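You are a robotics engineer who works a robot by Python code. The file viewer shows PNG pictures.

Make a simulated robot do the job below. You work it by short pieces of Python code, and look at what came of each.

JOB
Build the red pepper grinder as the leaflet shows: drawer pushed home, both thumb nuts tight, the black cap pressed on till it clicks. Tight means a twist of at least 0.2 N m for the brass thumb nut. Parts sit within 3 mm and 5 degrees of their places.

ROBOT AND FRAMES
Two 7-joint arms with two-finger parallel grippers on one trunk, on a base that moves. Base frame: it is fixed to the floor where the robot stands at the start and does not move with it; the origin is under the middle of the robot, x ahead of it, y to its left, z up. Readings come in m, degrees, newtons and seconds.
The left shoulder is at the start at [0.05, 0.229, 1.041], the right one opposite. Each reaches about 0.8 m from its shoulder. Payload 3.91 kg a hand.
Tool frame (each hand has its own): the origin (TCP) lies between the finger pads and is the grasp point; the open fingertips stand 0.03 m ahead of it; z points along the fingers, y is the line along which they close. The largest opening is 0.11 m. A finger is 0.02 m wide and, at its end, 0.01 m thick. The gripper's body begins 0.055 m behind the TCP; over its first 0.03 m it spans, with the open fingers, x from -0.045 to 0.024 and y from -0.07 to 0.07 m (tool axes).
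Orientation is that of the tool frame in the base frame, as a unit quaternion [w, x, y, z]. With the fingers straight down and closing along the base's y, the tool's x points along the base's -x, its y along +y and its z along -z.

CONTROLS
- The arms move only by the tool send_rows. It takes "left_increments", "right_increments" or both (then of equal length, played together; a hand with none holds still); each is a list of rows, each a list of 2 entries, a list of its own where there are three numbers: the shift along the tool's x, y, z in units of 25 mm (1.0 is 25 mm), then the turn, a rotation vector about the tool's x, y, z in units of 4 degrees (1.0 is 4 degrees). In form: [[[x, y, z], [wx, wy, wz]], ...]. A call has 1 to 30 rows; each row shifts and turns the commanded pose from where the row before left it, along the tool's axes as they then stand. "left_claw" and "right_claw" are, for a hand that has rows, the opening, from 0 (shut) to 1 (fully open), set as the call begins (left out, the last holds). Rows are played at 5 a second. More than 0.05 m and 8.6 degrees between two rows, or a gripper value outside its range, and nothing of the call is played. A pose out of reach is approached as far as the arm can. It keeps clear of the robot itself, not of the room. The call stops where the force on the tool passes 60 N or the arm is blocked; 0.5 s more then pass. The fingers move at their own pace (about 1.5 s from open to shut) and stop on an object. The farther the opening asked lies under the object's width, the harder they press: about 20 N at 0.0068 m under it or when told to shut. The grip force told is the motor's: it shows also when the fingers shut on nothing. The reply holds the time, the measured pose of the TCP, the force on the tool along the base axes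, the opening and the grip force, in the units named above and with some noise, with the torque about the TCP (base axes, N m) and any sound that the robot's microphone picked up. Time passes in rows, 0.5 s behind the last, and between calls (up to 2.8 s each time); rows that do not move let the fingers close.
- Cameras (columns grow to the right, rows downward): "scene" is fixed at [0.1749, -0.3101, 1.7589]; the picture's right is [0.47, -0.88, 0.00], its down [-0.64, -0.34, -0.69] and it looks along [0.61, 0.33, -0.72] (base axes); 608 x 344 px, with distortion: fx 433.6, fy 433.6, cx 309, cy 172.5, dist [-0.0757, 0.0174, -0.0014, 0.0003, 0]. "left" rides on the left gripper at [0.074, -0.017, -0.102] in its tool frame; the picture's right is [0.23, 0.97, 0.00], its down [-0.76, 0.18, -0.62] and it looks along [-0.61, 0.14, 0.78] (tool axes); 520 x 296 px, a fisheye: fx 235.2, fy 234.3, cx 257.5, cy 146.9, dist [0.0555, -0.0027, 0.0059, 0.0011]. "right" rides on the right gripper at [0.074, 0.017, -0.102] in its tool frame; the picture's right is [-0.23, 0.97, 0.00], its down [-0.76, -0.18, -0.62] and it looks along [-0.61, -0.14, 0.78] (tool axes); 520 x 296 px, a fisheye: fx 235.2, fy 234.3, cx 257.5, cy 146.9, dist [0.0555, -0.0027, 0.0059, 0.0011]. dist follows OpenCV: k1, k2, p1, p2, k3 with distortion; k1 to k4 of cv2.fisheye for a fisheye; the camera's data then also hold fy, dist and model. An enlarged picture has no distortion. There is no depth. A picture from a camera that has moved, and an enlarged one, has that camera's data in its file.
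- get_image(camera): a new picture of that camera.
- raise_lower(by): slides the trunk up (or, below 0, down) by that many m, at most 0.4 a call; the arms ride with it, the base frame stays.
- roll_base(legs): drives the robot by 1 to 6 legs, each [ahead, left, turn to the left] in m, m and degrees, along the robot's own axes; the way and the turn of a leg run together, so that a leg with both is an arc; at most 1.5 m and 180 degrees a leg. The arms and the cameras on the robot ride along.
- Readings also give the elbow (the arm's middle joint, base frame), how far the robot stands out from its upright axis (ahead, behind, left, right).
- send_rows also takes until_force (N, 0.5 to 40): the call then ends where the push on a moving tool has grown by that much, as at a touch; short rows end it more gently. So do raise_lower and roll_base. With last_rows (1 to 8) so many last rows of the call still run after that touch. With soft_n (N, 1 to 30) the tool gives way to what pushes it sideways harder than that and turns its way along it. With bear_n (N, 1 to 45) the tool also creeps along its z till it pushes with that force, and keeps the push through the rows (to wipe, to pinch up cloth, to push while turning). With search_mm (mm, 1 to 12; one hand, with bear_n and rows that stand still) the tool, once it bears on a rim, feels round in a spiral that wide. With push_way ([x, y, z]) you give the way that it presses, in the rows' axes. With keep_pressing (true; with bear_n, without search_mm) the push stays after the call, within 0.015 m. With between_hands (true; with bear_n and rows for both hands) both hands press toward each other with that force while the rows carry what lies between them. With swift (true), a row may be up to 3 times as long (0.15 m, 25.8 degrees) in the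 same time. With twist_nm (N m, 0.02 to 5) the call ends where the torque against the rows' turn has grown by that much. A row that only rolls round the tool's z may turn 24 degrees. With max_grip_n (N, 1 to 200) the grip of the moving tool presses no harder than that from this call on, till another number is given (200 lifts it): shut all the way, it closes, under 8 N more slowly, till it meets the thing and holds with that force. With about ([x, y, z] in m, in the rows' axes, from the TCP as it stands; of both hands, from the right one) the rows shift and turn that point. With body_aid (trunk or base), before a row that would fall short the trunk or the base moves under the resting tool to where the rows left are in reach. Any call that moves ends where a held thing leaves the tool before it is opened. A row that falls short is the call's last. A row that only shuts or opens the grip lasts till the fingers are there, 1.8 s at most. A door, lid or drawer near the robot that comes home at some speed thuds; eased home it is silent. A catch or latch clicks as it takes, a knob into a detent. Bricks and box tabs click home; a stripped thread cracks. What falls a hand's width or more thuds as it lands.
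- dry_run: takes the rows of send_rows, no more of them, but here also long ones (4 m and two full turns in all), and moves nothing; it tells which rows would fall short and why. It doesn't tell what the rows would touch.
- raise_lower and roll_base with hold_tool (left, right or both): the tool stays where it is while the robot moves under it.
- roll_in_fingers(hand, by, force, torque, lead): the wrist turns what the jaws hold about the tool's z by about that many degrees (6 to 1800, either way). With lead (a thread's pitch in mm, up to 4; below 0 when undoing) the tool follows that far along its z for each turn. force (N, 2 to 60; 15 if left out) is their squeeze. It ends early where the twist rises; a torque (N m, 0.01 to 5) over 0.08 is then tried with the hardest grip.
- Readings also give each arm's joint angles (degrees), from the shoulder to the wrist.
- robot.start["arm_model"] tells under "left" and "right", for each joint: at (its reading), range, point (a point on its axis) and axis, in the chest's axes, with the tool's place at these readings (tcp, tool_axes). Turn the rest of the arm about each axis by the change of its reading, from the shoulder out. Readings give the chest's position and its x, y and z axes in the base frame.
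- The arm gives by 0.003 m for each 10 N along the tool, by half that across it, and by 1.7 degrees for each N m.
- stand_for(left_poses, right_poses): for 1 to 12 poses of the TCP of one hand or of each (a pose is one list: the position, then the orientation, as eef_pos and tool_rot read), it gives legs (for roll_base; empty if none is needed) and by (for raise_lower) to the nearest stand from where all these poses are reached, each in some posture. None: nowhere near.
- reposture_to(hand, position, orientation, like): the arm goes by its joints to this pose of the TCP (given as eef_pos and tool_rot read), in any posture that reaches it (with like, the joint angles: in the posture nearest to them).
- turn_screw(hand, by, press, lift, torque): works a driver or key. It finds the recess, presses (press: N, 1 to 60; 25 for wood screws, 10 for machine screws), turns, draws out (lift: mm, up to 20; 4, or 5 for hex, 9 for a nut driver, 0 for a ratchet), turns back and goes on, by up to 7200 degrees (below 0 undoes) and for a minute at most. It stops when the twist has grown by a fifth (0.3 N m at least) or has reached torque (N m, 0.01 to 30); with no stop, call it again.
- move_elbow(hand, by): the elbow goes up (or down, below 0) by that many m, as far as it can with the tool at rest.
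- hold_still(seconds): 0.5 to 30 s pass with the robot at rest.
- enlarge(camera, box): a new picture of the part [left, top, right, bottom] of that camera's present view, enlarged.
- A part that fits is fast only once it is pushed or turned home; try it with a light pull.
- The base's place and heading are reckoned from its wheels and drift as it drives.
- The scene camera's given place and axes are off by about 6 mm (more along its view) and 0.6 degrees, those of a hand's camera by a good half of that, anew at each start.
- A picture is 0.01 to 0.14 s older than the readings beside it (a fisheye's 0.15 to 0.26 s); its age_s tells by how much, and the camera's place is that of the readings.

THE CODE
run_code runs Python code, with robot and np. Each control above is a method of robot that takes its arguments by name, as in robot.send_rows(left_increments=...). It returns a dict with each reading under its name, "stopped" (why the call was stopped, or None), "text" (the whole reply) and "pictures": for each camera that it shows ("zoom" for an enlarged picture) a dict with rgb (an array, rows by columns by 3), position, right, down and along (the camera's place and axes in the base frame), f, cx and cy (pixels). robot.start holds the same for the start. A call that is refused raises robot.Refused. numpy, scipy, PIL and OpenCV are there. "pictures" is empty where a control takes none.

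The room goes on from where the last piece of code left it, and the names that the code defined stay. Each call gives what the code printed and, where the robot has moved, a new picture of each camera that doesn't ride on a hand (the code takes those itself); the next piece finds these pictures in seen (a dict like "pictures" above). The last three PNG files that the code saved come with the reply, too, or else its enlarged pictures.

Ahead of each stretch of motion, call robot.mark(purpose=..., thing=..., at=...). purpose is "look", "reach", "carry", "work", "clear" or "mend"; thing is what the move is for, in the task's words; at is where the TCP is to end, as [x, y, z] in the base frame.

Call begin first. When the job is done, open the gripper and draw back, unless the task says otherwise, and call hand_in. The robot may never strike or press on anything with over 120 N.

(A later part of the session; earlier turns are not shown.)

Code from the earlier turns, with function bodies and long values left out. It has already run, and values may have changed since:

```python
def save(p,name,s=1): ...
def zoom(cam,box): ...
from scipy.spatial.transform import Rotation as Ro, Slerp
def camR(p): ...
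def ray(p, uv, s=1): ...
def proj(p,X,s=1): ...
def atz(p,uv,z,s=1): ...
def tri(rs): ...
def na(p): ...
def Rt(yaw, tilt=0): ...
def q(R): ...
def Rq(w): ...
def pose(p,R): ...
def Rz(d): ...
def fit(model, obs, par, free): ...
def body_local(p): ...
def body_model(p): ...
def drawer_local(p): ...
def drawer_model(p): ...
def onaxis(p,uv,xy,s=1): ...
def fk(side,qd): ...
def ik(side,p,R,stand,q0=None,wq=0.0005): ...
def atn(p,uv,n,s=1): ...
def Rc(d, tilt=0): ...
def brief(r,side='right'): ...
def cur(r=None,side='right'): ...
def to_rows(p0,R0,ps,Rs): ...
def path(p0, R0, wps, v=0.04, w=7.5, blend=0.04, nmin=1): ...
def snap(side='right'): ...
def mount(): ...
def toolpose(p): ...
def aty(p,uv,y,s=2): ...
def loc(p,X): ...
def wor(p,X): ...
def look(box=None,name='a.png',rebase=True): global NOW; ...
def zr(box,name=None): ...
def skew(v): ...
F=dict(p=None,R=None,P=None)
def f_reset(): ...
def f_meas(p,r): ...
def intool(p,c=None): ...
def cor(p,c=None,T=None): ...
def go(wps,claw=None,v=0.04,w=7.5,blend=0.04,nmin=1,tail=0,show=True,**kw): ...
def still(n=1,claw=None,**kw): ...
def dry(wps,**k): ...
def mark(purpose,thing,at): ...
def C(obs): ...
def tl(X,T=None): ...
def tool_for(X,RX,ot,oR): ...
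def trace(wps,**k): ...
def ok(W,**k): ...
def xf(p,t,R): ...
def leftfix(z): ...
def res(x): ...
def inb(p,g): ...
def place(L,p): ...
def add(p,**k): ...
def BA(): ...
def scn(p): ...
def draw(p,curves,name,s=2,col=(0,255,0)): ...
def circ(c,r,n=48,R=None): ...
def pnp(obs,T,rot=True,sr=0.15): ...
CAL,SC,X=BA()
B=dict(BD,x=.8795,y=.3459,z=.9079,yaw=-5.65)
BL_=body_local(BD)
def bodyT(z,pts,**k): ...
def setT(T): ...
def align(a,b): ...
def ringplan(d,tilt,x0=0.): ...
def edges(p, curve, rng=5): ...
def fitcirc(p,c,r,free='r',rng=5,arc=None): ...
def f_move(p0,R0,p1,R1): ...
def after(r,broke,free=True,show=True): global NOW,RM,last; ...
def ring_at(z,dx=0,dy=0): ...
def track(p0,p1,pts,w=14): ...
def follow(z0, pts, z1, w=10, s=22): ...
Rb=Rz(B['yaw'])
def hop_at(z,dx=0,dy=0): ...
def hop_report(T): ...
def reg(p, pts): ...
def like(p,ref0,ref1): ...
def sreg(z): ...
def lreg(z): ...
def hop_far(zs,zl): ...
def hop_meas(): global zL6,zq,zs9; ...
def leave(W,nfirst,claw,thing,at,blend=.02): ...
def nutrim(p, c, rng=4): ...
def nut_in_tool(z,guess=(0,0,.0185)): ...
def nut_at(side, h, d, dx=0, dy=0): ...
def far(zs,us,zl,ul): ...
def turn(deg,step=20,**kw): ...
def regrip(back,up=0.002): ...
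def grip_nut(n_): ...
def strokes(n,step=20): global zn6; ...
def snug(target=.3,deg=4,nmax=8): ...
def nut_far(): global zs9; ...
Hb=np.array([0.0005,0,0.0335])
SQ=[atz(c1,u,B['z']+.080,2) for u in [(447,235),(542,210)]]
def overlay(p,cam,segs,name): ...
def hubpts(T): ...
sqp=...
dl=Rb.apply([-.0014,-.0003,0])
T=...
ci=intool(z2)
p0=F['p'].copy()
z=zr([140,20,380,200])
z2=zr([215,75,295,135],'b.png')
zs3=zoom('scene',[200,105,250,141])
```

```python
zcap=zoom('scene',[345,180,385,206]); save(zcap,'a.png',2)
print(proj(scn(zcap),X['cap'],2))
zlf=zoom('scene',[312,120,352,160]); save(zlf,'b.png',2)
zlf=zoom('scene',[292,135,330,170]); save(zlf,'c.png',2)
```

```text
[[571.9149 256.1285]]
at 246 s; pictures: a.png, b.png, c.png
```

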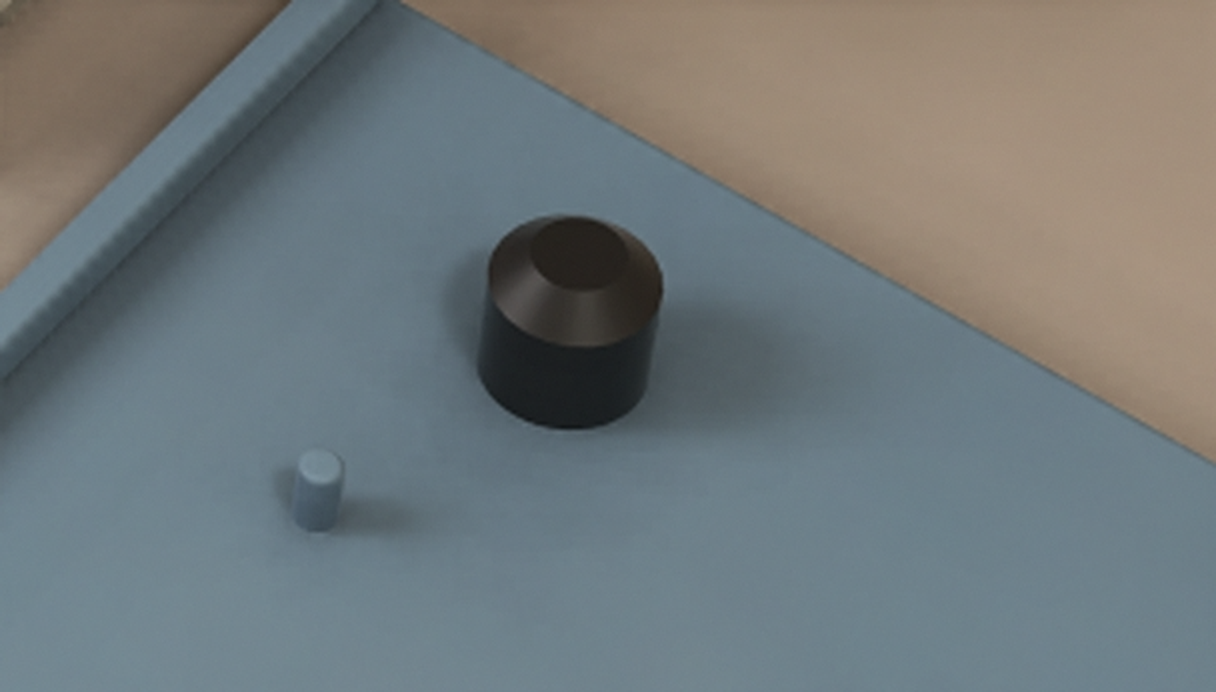

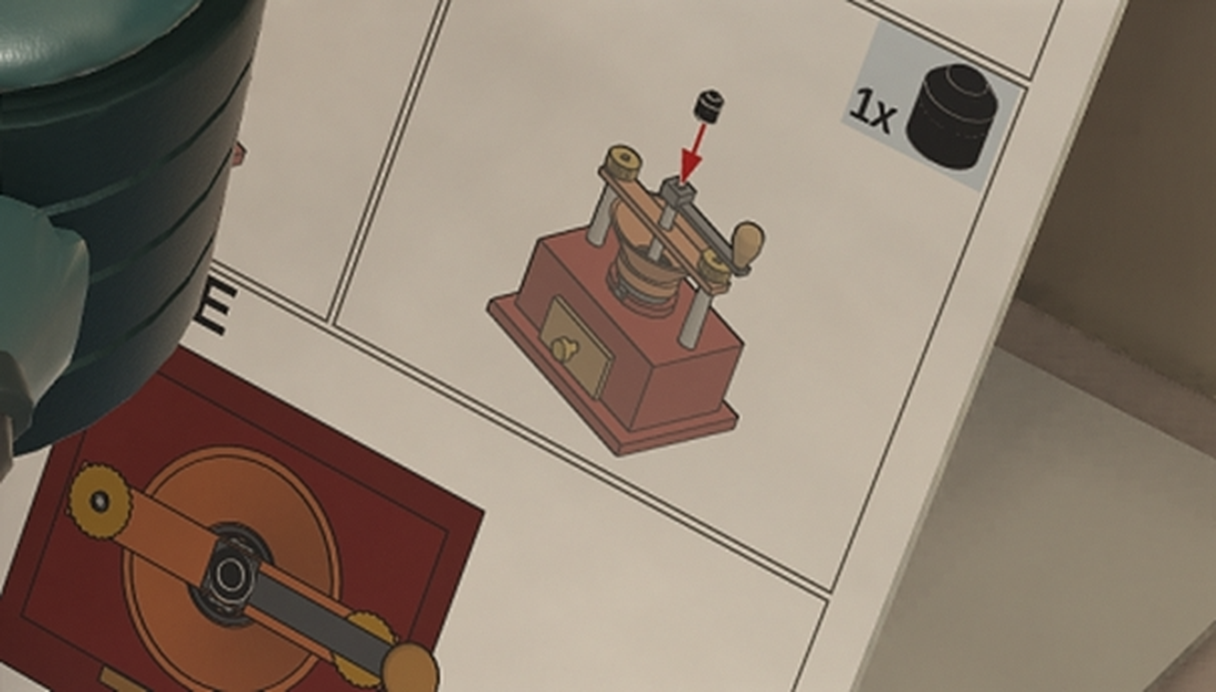

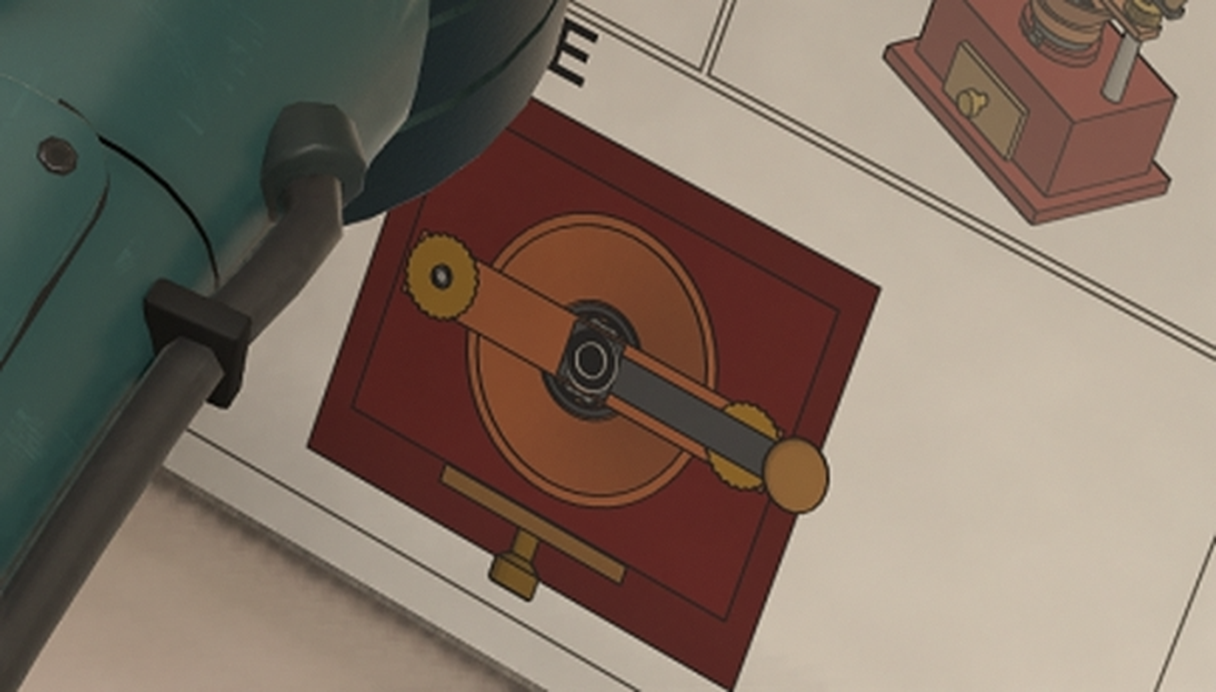

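```python
c=scn(zcap)
capb=atz(c,(563,364),0.8465,2); print('bottom centre',capb)
o,d=ray(c,(580,253),2); tt=((capb-o)[:2]@d[:2])/(d[:2]@d[:2]); print('top',o+tt*d)
o,d=ray(c,(576,280),2); tt=((capb-o)[:2]@d[:2])/(d[:2]@d[:2]); print('shoulder',o+tt*d)
print('dia',np.linalg.norm(atz(c,(489,272),0.858,2)-atz(c,(663,288),0.858,2)))
for nm,a,b,zz in (('far edge',(404,0),(1216,463),0.8465),('far edge top',(404,0),(1216,463),0.853),('left rim',(385,0),(0,380),0.8465)):
    A_,B_=atz(c,a,zz,2),atz(c,b,zz,2); u=(B_-A_)[:2]; u/=np.linalg.norm(u); n=np.array([-u[1],u[0]]); s=(A_-capb)[:2]@n
    print(nm,abs(s),np.degrees(np.arctan2(*(n*np.sign(s))[::-1])))
pg=atz(c,(316,515),0.8465,2); dd=(pg-capb)[:2]; print('peg',np.linalg.norm(dd),np.degrees(np.arctan2(dd[1],dd[0])))
p0=F['p'].copy()
for dcap in (85,60,30):
    Wp=[(p0+[0,0,.055],F['R']),(np.array([0.86,0.12,1.06]),Rc((86+dcap)/2,0)),(np.array([capb[0],capb[1],0.955]),Rc(dcap,0)),(np.array([capb[0],capb[1],0.88]),Rc(dcap,0))]
    ok(Wp,blend=.02)
zz_=zoom('scene',[290,130,450,240]); save(zz_,'a.png',2)
```

```text
bottom centre [ 0.9325 -0.0694  0.8465]
top [ 0.9326 -0.0695  0.8639]
shoulder [ 0.9326 -0.0695  0.8597]
dia 0.017795743629672362
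far edge 0.03143120411001774 -11.03130880927292
far edge top 0.026201722704439143 -11.031308809273034
left rim 0.043510324594977855 78.79380708872601
peg 0.03375316593716821 155.24530514975538
17 every row is in reach
17 every row is in reach
17 every row is in reach
at 246 s; pictures: scene, a.png
```

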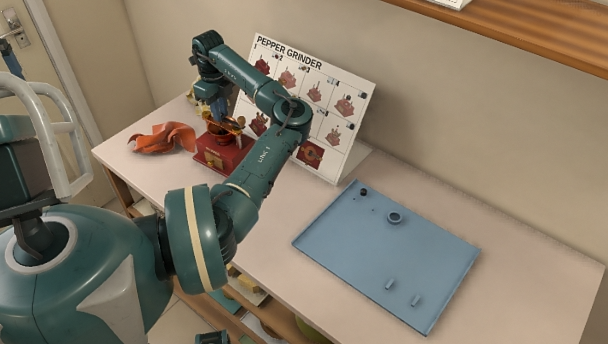

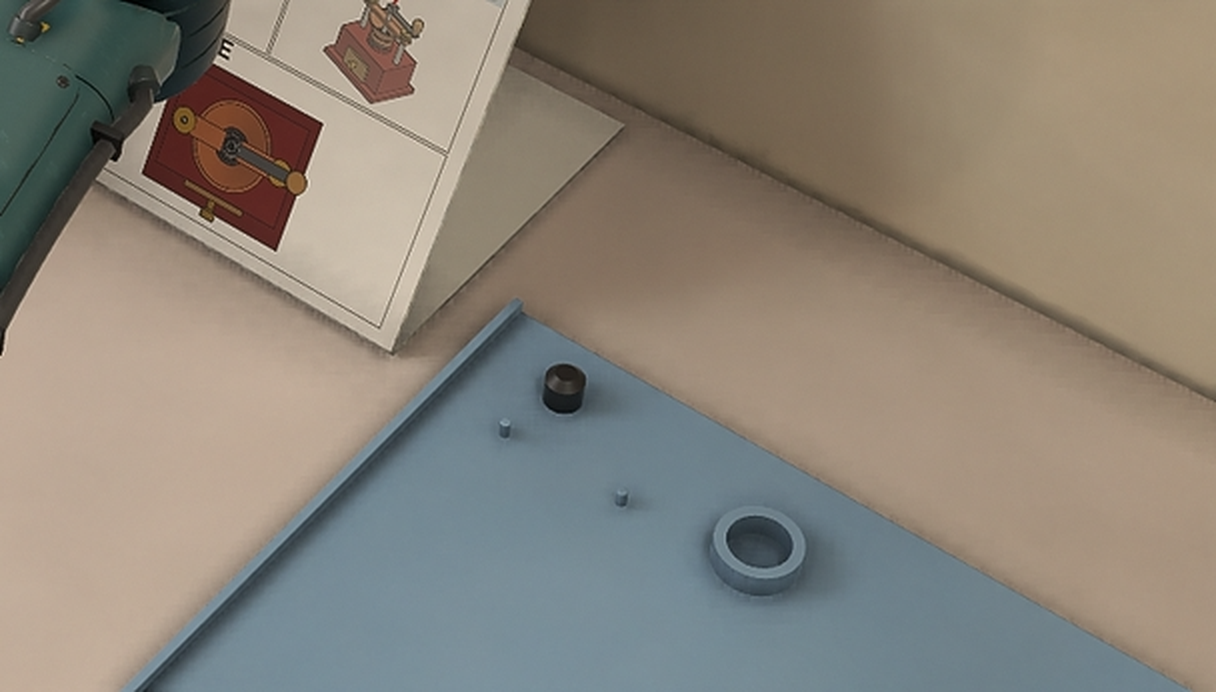

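```python
c=scn(zz_); zt=0.8385
A_=atz(c,(395,350),zt,2); B_=atz(c,(623,125),zt,2); C_=atz(c,(100,183),zt,2); print(A_,B_,C_)
u=(B_-A_)/np.linalg.norm(B_-A_); n=np.cross(u,[0,0,1])
o,d=ray(c,(530,0),2); E_=o+d*((A_-o)@n)/(d@n); print(E_)
e=(E_-A_)/np.linalg.norm(E_-A_); w=(C_-A_)/np.linalg.norm(C_-A_)
LP=np.array([A_+e*s+w*t for s in np.linspace(0,.36,37) for t in np.linspace(0,.45,46)])
hand=np.array([[x,y,zq] for x in (-.045,.024) for y in (-.075,0,.075) for zq in (-.055,-.10,-.15)]+[[.10,y,zq] for y in (-.015,.05) for zq in (-.08,-.13)]+[[0,y,.03] for y in (-.03,.03)]+[[.06*np.cos(a),.06*np.sin(a),zq] for a in np.arange(8)*np.pi/4 for zq in (-.2,-.28)])
def clearance(p0,R0,W,**k):
    p,R=np.array(p0),R0; out=[]
    for s,wv in path(p0,R0,W,**k):
        p=p+R.apply(np.array(s)*.025); R=R*Ro.from_rotvec(np.array(wv)*4,degrees=True)
        H_=p+R.apply(hand); out.append(np.min(np.linalg.norm(H_[:,None]-LP[None],axis=2)))
    return np.round(out,3)
dcap=115
Wp=[(p0+[0,0,.055],F['R']),(np.array([0.865,0.10,1.06]),Rc(102,0)),(np.array([0.9328,-0.0692,0.955]),Rc(dcap,0)),(np.array([0.9328,-0.0692,0.91]),Rc(dcap,0))]
print(clearance(F['p'],F['R'],Wp,blend=.02)); ok(Wp,blend=.02)
p,R=F['p'].copy(),F['R']
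for s,wv in path(p,R,Wp,blend=.02)[:7]:
    p=p+R.apply(np.array(s)*.025); R=R*Ro.from_rotvec(np.array(wv)*4,degrees=True); print(loc(B,p+R.apply([0,0,.03]))*1000)
```

```text
[0.9298 0.0105 0.8385] [ 1.1149 -0.0235  0.8385] [0.9589 0.1807 0.8385]
[ 1.0134 -0.0049  0.9886]
[0.148 0.161 0.165 0.158 0.152 0.145 0.139 0.133 0.119 0.093 0.067 0.048 0.046 0.029 0.02  0.016]
16 every row is in reach
[ 0.0248 -1.1879 98.3854]
[  0.0457  -1.7115 124.3077]
[  0.9959 -25.5561 138.3473]
[  2.573  -65.1382 135.4317]
[   4.1498 -104.7205  132.5161]
[   5.7261 -144.3029  129.6006]
[   7.302  -183.8855  126.685 ]
at 246 s; pictures: scene
```

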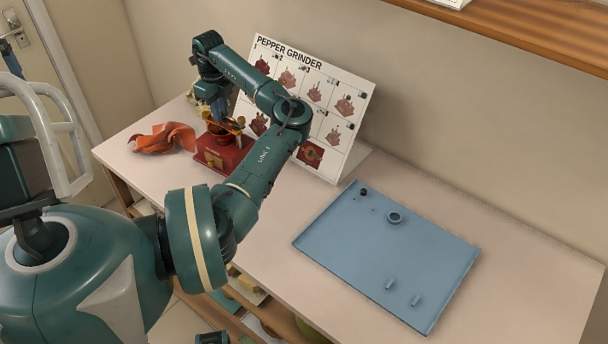

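```python
for dcap in (140,150,160,170,185,200):
    Wp=[(p0+[0,0,.07],F['R']),(np.array([0.865,0.08,1.06]),Rc(86+(dcap-86)*.65,0)),(np.array([0.9328,-0.0692,0.95]),Rc(dcap,0)),(np.array([0.9328,-0.0692,0.88]),Rc(dcap,0))]
    print(dcap,clearance(F['p'],F['R'],Wp,blend=.02)[-8:]); ok(Wp,blend=.02)
print(robot.dry_run(right_increments=path(F['p'],F['R'],[(F['p']+[0,0,.01],Rc(174,0))]))['text'])
```

```text
140 [0.101 0.076 0.052 0.03  0.03  0.036 0.025 0.018]
18 every row is in reach
150 [0.103 0.08  0.057 0.034 0.021 0.024 0.023 0.023]
18 every row is in reach
160 [0.107 0.085 0.063 0.042 0.022 0.012 0.016 0.013]
18 every row is in reach
170 [0.118 0.096 0.074 0.053 0.033 0.013 0.005 0.008]
18 every row is in reach
185 [0.122 0.103 0.081 0.061 0.05  0.031 0.019 0.013]
20 every row is in reach
200 [0.13  0.107 0.086 0.068 0.062 0.051 0.038 0.032]
21 every row is in reach
every row is in reach
at 246 s; pictures: scene
```

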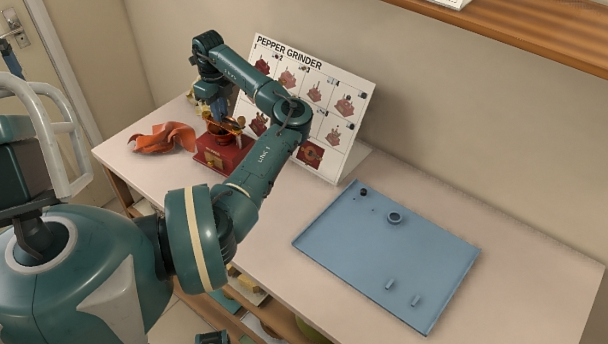

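```python
hand=np.array([[x,y,zq] for x in np.linspace(-.045,.024,5) for y in np.linspace(-.075,.075,11) for zq in (-.055,-.075,-.10,-.125,-.15)]+[[.10,y,zq] for y in (-.015,.02,.05) for zq in (-.08,-.13)]+[[0,y,.03] for y in (-.03,.03)]+[[.06*np.cos(a),.06*np.sin(a),zq] for a in np.arange(8)*np.pi/4 for zq in (-.2,-.28)])
for dcap in (205,215,225):
    Wp=[(p0+[0,0,.07],F['R']),(np.array([0.86,0.0,1.05]),Rc(86+(dcap-86)*.75,0)),(np.array([0.9328,-0.0692,0.945]),Rc(dcap,0)),(np.array([0.9328,-0.0692,0.88]),Rc(dcap,0))]
    print(dcap,clearance(F['p'],F['R'],Wp,blend=.02)[-10:]); ok(Wp,blend=.02)
print([ (j['at'],j['range']) for j in robot.start['arm_model']['right']['joints']] if 'joints' in robot.start['arm_model']['right'] else robot.start['arm_model']['right'].keys())
```

```text
205 [0.149 0.151 0.149 0.128 0.103 0.08  0.061 0.044 0.033 0.028]
22 right hand would fall short: row 20 (row 20: joint 7 at its end (1 is at the shoulder); short by 0.024 m and 2.0 degrees; another posture of the arm reaches the last pose; with body_aid the robot looks for a place from which the rows are in reach)
215 [0.155 0.152 0.146 0.123 0.099 0.079 0.063 0.049 0.039 0.034]
23 right hand would fall short: row 20, 21 (row 20: joint 7 at its end (1 is at the shoulder); short by 0.025 m and 6.0 degrees; another posture of the arm reaches the last pose; with body_aid the robot looks for a place from which the rows are in reach)
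225 [0.152 0.148 0.139 0.115 0.093 0.075 0.062 0.051 0.042 0.039]
24 right hand would fall short: row 20, 21, 22 (row 20: joint 7 at its end (1 is at the shoulder); short by 0.019 m and 5.0 degrees; another posture of the arm reaches the last pose; with body_aid the robot looks for a place from which the rows are in reach)
dict_keys(['at', 'range', 'point', 'axis', 'slides', 'tcp', 'tool_axes'])
at 246 s; pictures: scene
```

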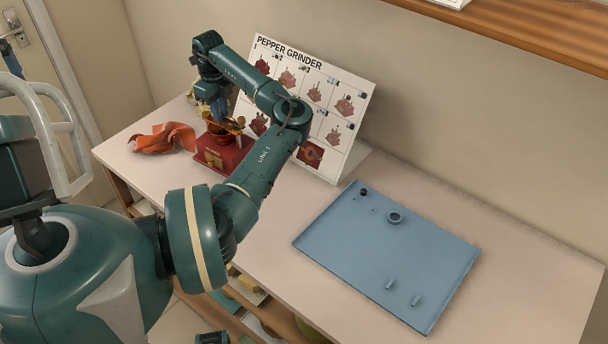

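```python
zh=zoom('scene',[165,10,265,150]); overlay(zh,sreg(zh),[(F['p']+F['R'].apply(hand[[i for i,h in enumerate(hand) if i>=275 or (abs(h[1])>.07 and h[0] in (-.045,.024))]]),'red')],'a.png')
zl=leftfix(zoom('left',[0,30,110,140])); overlay(zl,lreg(zl),[(F['p']+F['R'].apply(hand[[i for i,h in enumerate(hand) if i>=275 or (abs(h[1])>.07 and h[0] in (-.045,.024))]]),'red')],'b.png')
for dcap in (120,130,140,150,195,0,-20,-40,-80,-90,-100,-110):
    Wp=[(p0+[0,0,.07],F['R']),(np.array([0.86,0.0,1.05]),Rc(86+(dcap-86)*.75,0)),(np.array([0.9328,-0.0692,0.945]),Rc(dcap,0)),(np.array([0.9328,-0.0692,0.88]),Rc(dcap,0))]
    print(dcap,clearance(F['p'],F['R'],Wp,blend=.02)[-6:])
```

```text
120 [0.077 0.056 0.036 0.019 0.012 0.012]
130 [0.073 0.05  0.035 0.022 0.014 0.009]
140 [0.074 0.046 0.032 0.021 0.015 0.011]
150 [0.077 0.048 0.025 0.018 0.014 0.011]
195 [0.108 0.081 0.058 0.038 0.026 0.02 ]
0 [0.072 0.045 0.037 0.043 0.03  0.024]
-20 [0.072 0.055 0.047 0.022 0.011 0.008]
-40 [0.079 0.06  0.031 0.021 0.016 0.012]
-80 [0.059 0.046 0.028 0.011 0.01  0.011]
-90 [0.06  0.043 0.022 0.021 0.021 0.021]
-100 [0.064 0.046 0.027 0.032 0.033 0.032]
-110 [0.06  0.039 0.033 0.043 0.04  0.038]
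at 246 s; pictures: a.png, b.png
```

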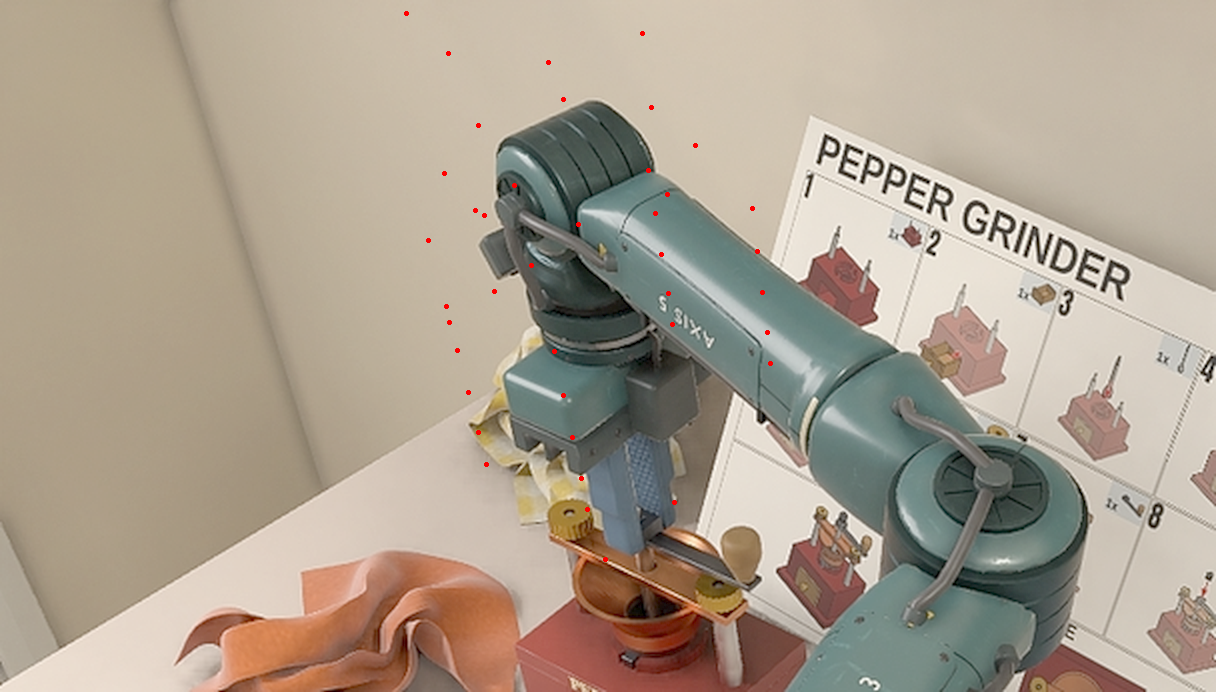

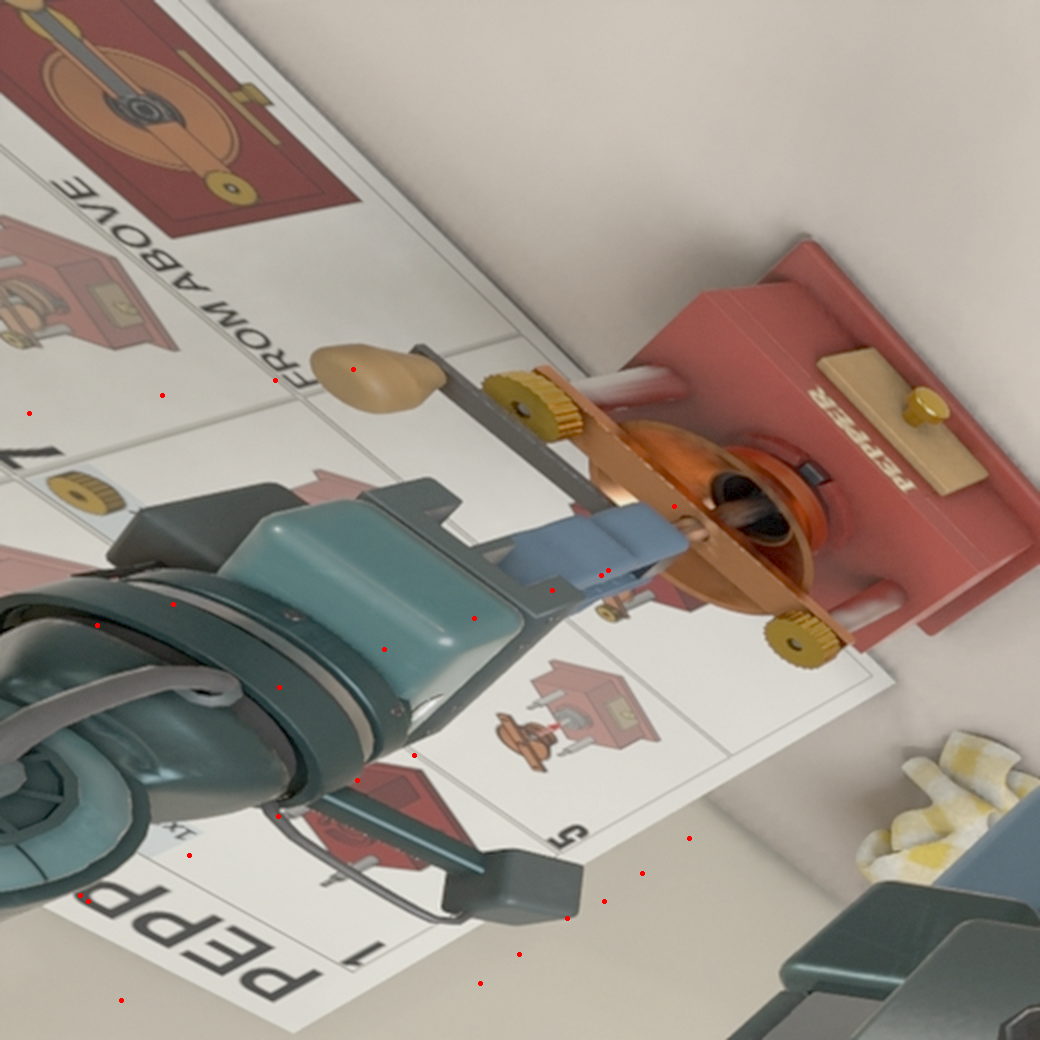

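```python
poly=np.array([(.025,.07),(-.025,.07),(-.047,.03),(-.047,-.03),(-.025,-.07),(.025,-.07),(.025,.07)])
ring=np.concatenate([np.linspace(poly[i],poly[i+1],8) for i in range(6)])
hand=np.array([[x,y,zq] for x,y in ring for zq in (-.055,-.08,-.11)]+[[x,y,zq] for x in (.065,.098) for y in (.0,.038) for zq in (-.09,-.13)]+[[0,y,.03] for y in (-.03,.03)]+[[.05*np.cos(a),.05*np.sin(a),zq] for a in np.arange(12)*np.pi/6 for zq in (-.13,-.2,-.28)])
for dcap in (86,100,110,120,130,140,150,160,170,180,190):
    Wp=[(p0+[0,0,.07],F['R']),(np.array([0.86,0.01,1.05]),Rc(86+(dcap-86)*.75,0)),(np.array([0.9328,-0.0692,0.945]),Rc(dcap,0)),(np.array([0.9328,-0.0692,0.88]),Rc(dcap,0))]
    print(dcap,clearance(F['p'],F['R'],Wp,blend=.02)[-6:])
overlay(zh,sreg(zh),[(F['p']+F['R'].apply([[x,y,zq] for x,y in poly for zq in (-.055,-.11)]+[[x,y,zq] for x in (.065,.098) for y in (.0,.038) for zq in (-.09,-.13)]),'red')],'a.png')
```

```text
86 [0.081 0.055 0.043 0.043 0.031 0.025]
100 [0.08  0.058 0.036 0.03  0.03  0.03 ]
110 [0.08  0.059 0.037 0.023 0.021 0.021]
120 [0.081 0.057 0.039 0.024 0.015 0.013]
130 [0.082 0.055 0.039 0.027 0.017 0.014]
140 [0.084 0.057 0.036 0.026 0.019 0.016]
150 [0.087 0.062 0.037 0.023 0.018 0.016]
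160 [0.09  0.065 0.043 0.024 0.015 0.013]
170 [0.094 0.068 0.049 0.031 0.02  0.014]
180 [0.098 0.072 0.052 0.036 0.026 0.021]
190 [0.102 0.075 0.053 0.04  0.031 0.026]
at 246 s; pictures: a.png
```

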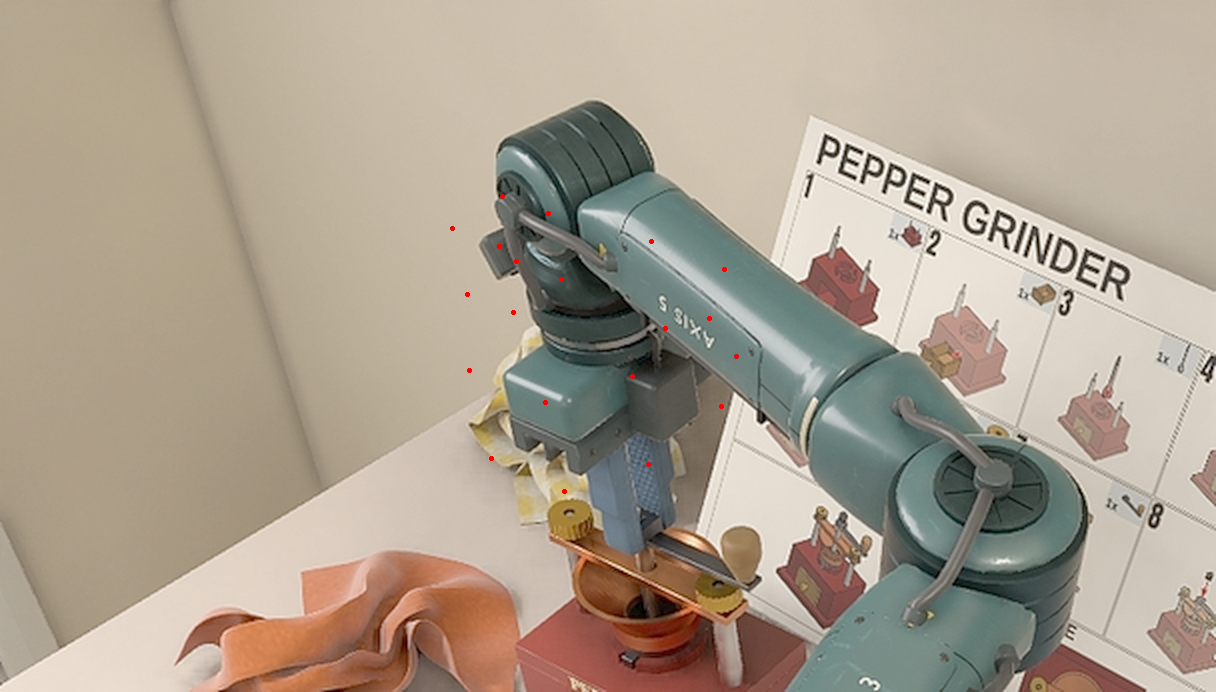

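```python
mark('clear','crank',F['p']+[0,0,.07])
r=still(1,claw=.31)
zrel=zr([215,75,295,135],'b.png')
p0=F['p'].copy(); dcap=97
Wp=[(p0+[0,0,.075],F['R']),(np.array([0.868,0.03,1.06]),Rc(94,0)),(np.array([0.9328,-0.0692,0.955]),Rc(dcap,0)),(np.array([0.9328,-0.0692,0.911]),Rc(dcap,0))]
print(clearance(F['p'],F['R'],Wp,blend=.02))
leave(Wp,3,.31,'black cap',[0.9328,-0.0692,0.881])
z=zr([160,20,360,180],'a.png')
zb=zoom('scene',[200,105,250,141]); save(zb,'c.png',2)
```

```text
t 246.9 stop None pos [0.8801, 0.3455, 1.0238] F [-0.5, 0.6, -0.3] T [-0.01, 0.0, 0.03] open 0.0341 grip 0.1 q [93.9, 45.1, -82.5, 75.8, -89.9, 100.7, -10.6] elb [0.7866, 0.0656, 1.1581]
    {'left_mean force': [-0.07, 0.07, 0.1], 'right_mean force': [0.3, 0.15, 0.31], "right joints allow a turn about the tool's z of": [180.0, -160.0]}
    est [0.8794 0.3448 1.023 ] innov [-0.04  0.05 -0.05  0.   -0.    0.  ]
[0.149 0.162 0.176 0.172 0.165 0.158 0.151 0.145 0.138 0.131 0.12  0.092 0.067 0.047 0.035 0.033 0.033]
17 every row is in reach
t 251.3 stop None pos [0.9312, -0.0689, 0.9072] F [-0.6, 0.5, 0.3] T [0.05, 0.03, 0.01] open 0.0341 grip 0.0 q [94.0, 101.0, -100.7, 86.1, -90.5, 83.5, -67.3] elb [0.6648, -0.1975, 1.1297]
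    {"right joints allow a turn about the tool's z of": [240.0, -100.0]}
    est [ 0.9326 -0.0692  0.9107] innov [-1.39  0.4  -3.77 -0.29  0.17  0.07]
at 251 s; pictures: scene, b.png, a.png, c.png
```

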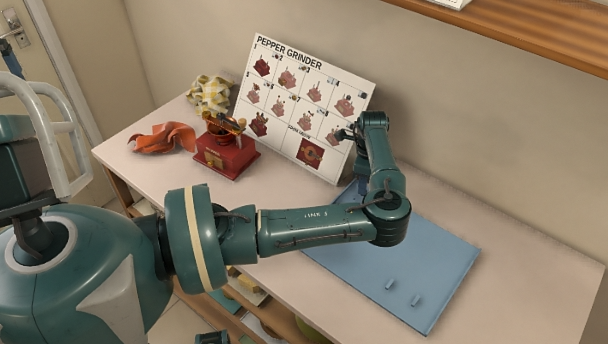

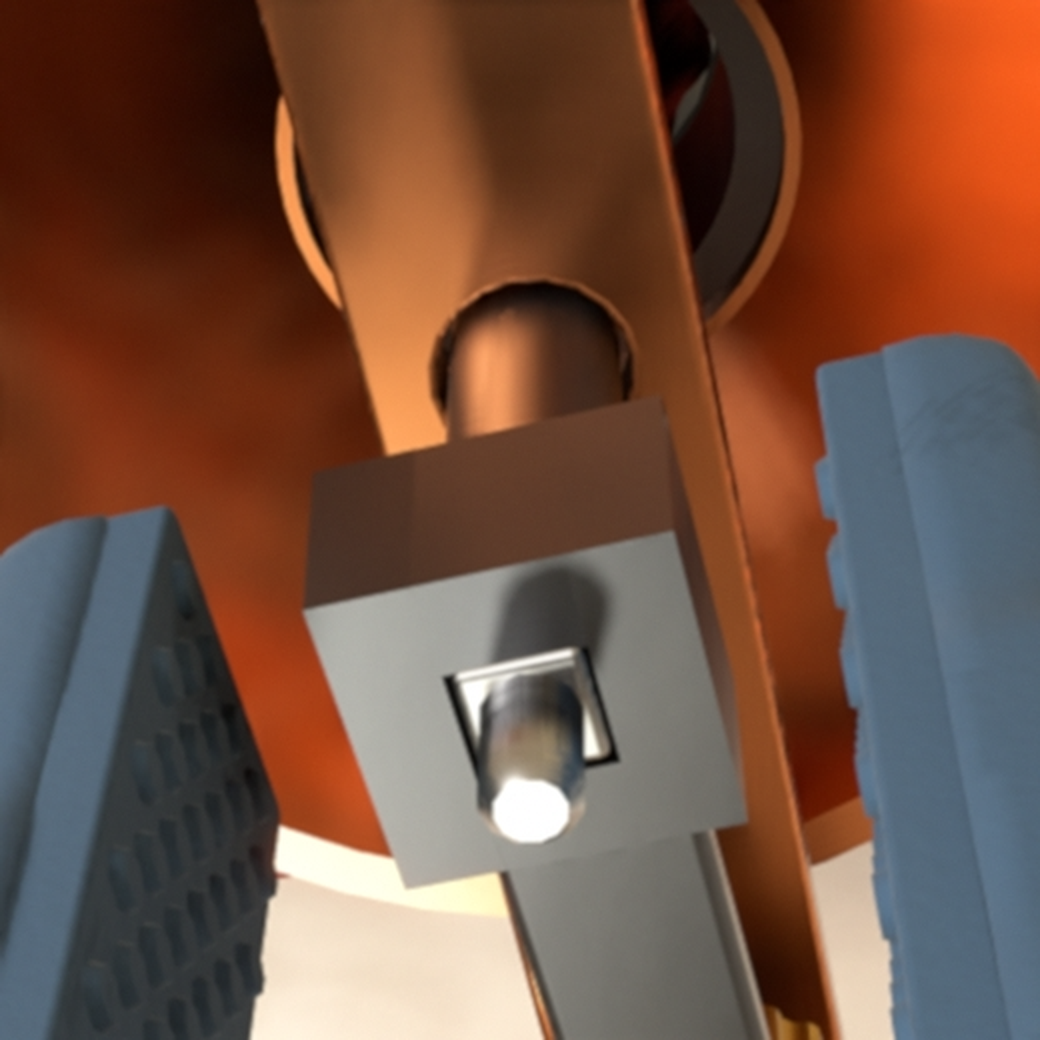

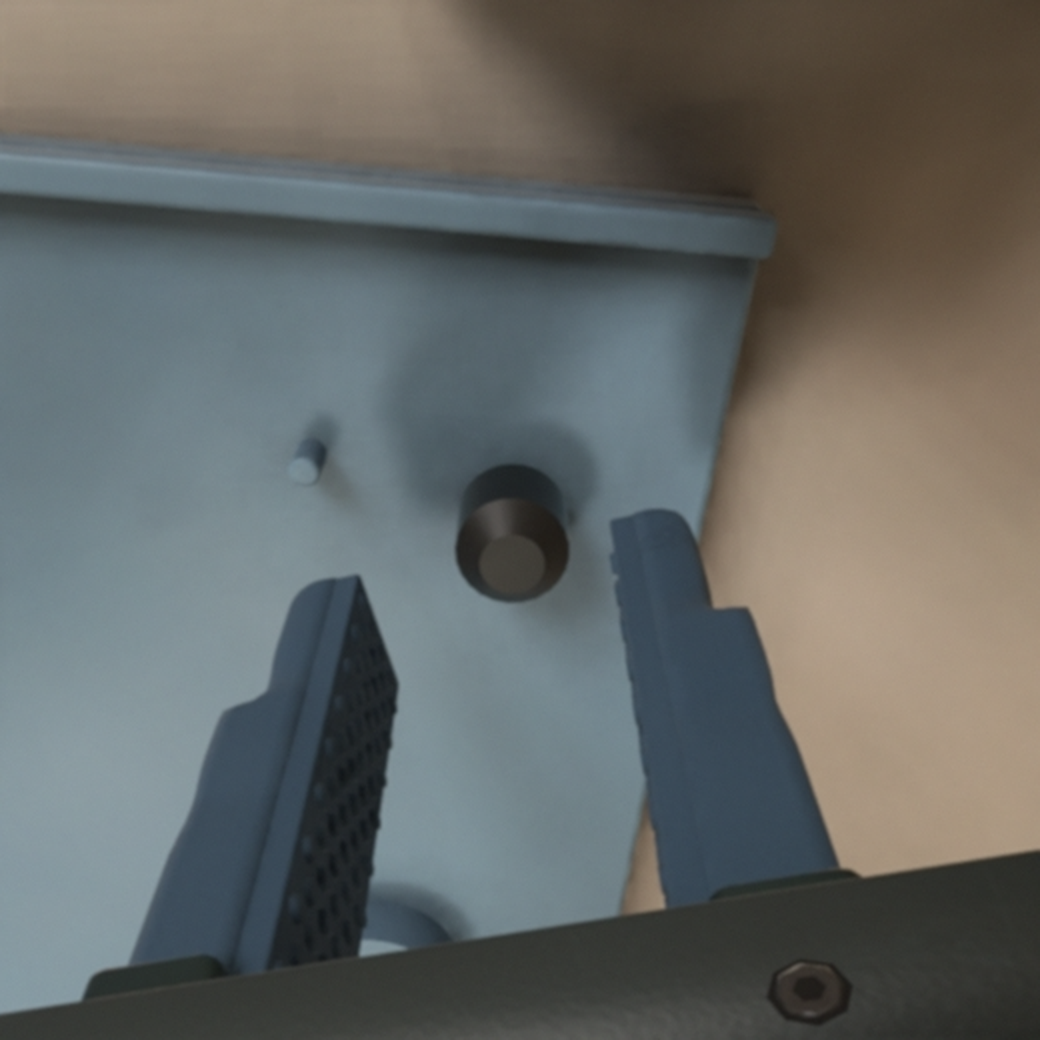

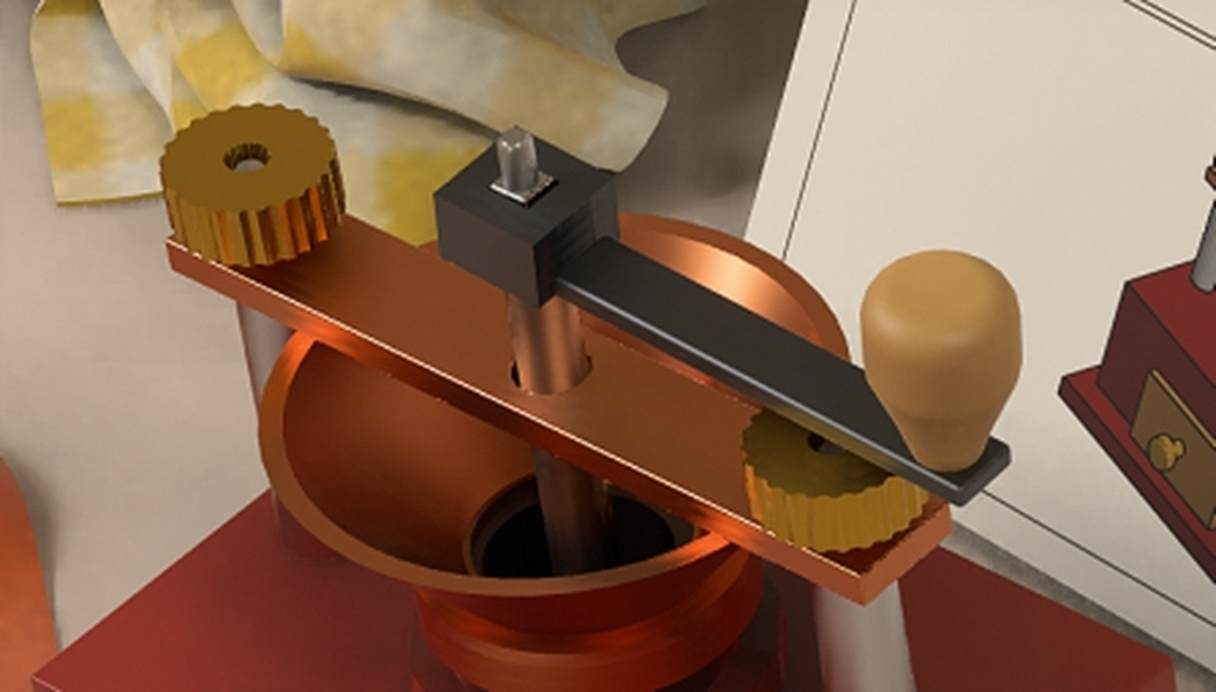

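```python
zcap0=z; c=cor(z); T=NOW['T']; print(T[0])
print(tri([ray(c,(511.5,564),2),ray(scn(zcap),(580,253),2)]))
print(tri([ray(c,(512.5,549),2),ray(scn(zcap),(576,280),2)]))
print('peg',tri([ray(c,(304,471),2),ray(scn(zcap),(321,465),2)]))
for zz in (.8625,.8635,.8645): print(tl(atz(c,(511.5,564),zz,2),T)*1000)
zs1=zoom('scene',[208,110,232,128]); save(zs1,'a.png',2)
zl1=leftfix(zoom('left',[35,45,85,95])); save(zl1,'b.png',2)
z3=zr([225,75,295,135],'c.png')
```

```text
[ 0.9314 -0.0688  0.9072]
(array([ 0.9332, -0.0694,  0.8633]), [0.1, 0.1])
(array([ 0.9334, -0.0693,  0.8588]), [0.0, 0.0])
peg (array([ 0.9023, -0.0551,  0.8538]), [0.1, 0.1])
[-1.1167  1.7406 44.7295]
[-0.6042  1.8592 43.7267]
[-0.0918  1.9778 42.7238]
at 251 s; pictures: a.png, b.png, c.png
```

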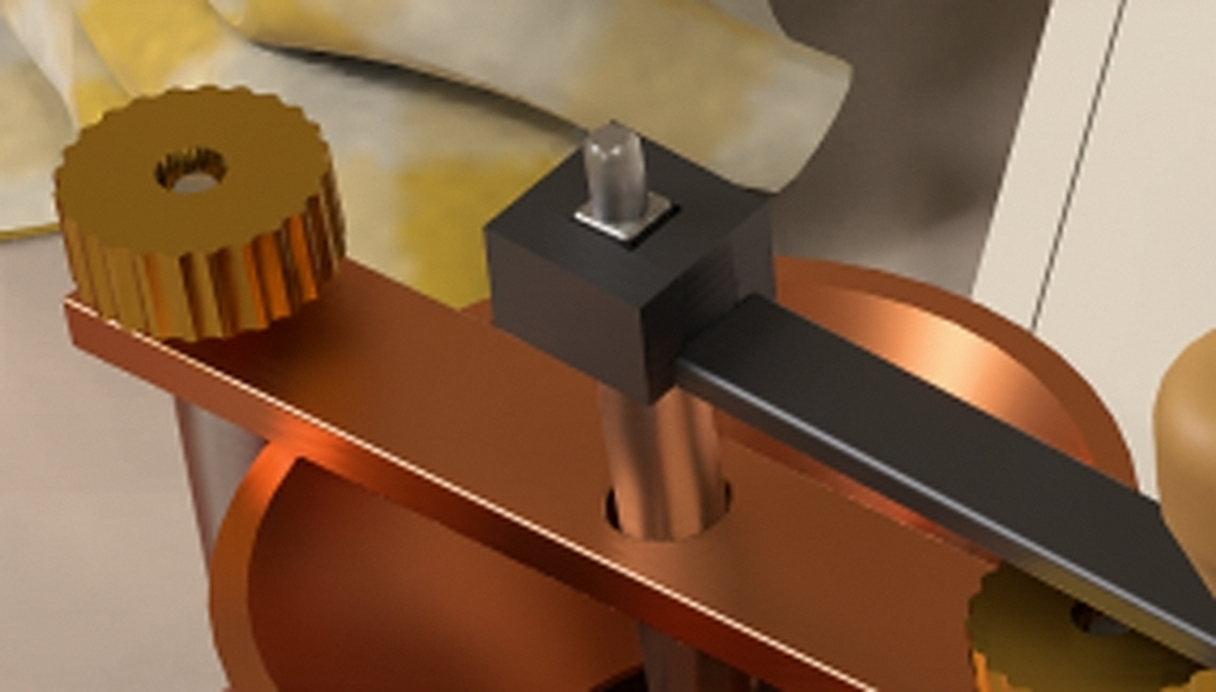

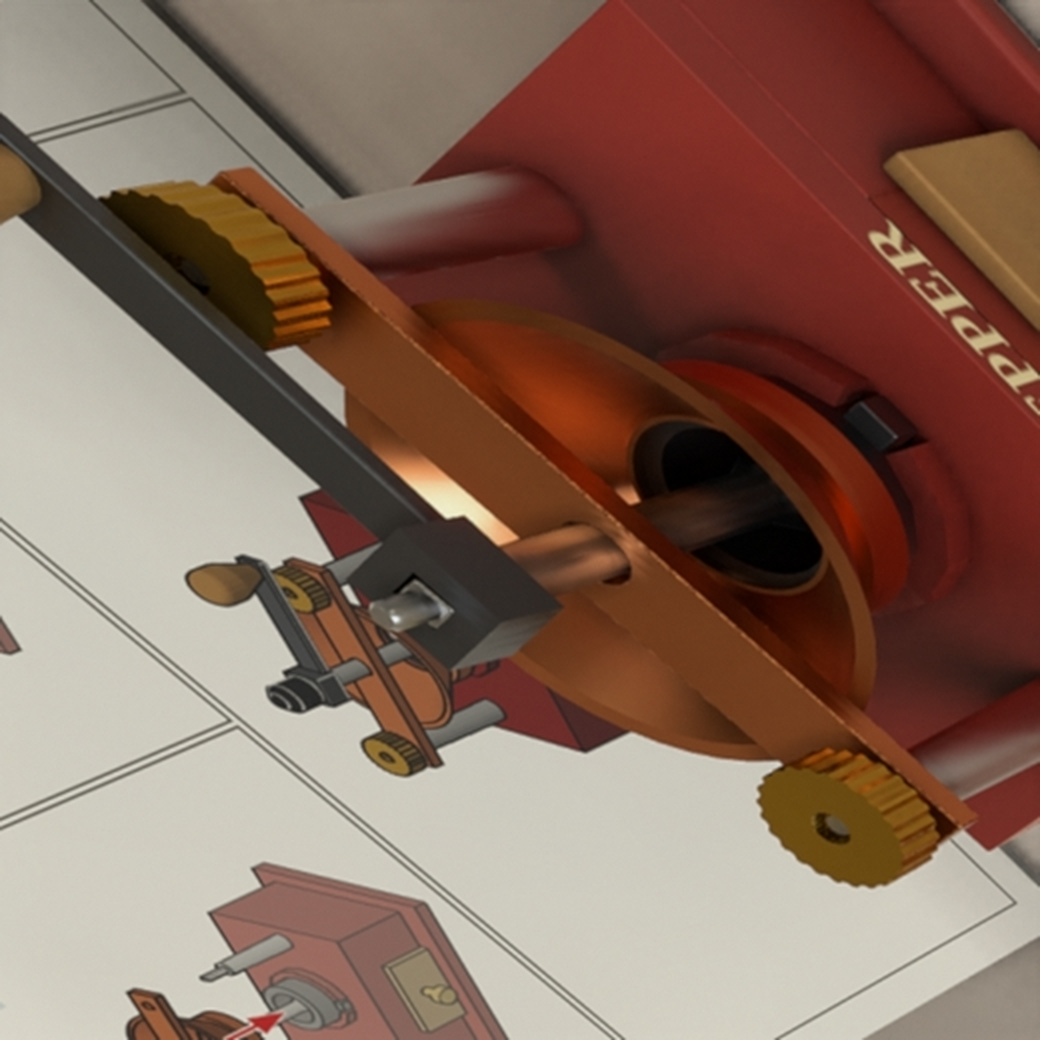

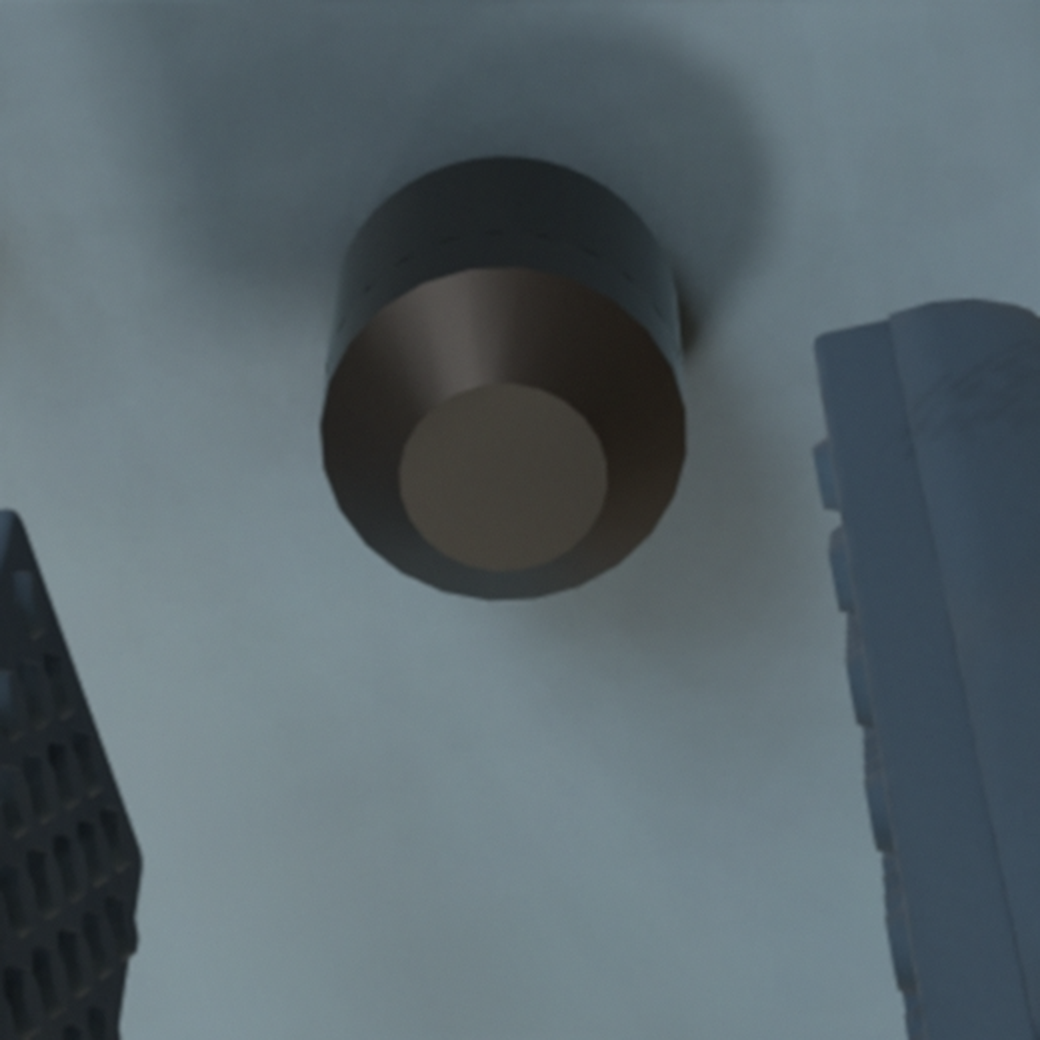

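```python
print('tip',far(zs1,(610,138),zl1,(383,616)),'NL',far(zs1,(191,169),zl1,(831,828)))
for us,ul in (((485,229),(495,628)),((640,305),(419,524)),((613,121),(449,669))):
    print(far(zs1,us,zl1,ul))
r=go([(np.array([0.9334,-0.0694,0.8808]),Rc(97,0))],v=.008,tail=1)
z=zr([215,75,295,135],'a.png')
```

```text
tip (array([  0.8598,  -0.9296, 100.836 ]), [0.4, 0.4]) NL (array([ 0.1002, 56.2406, 72.0245]), [0.3, 0.3])
(array([-7.7032,  7.6553, 93.382 ]), [0.6, 0.6])
(array([-7.7363, -9.6569, 89.647 ]), [1.7, 1.7])
(array([ 9.434 ,  7.8408, 93.2464]), [0.3, 0.3])
t 252.9 stop None pos [0.9329, -0.0691, 0.8782] F [-0.4, 0.1, 0.1] T [0.02, -0.02, 0.03] open 0.0341 grip 0.1 q [91.5, 99.4, -103.9, 84.3, -89.2, 77.8, -67.8] elb [0.671, -0.1919, 1.1337]
    {"right joints allow a turn about the tool's z of": [240.0, -100.0]}
    est [ 0.9331 -0.0693  0.88  ] innov [-0.4   0.37 -2.24 -0.32  0.14 -0.02]
at 253 s; pictures: scene, a.png
```

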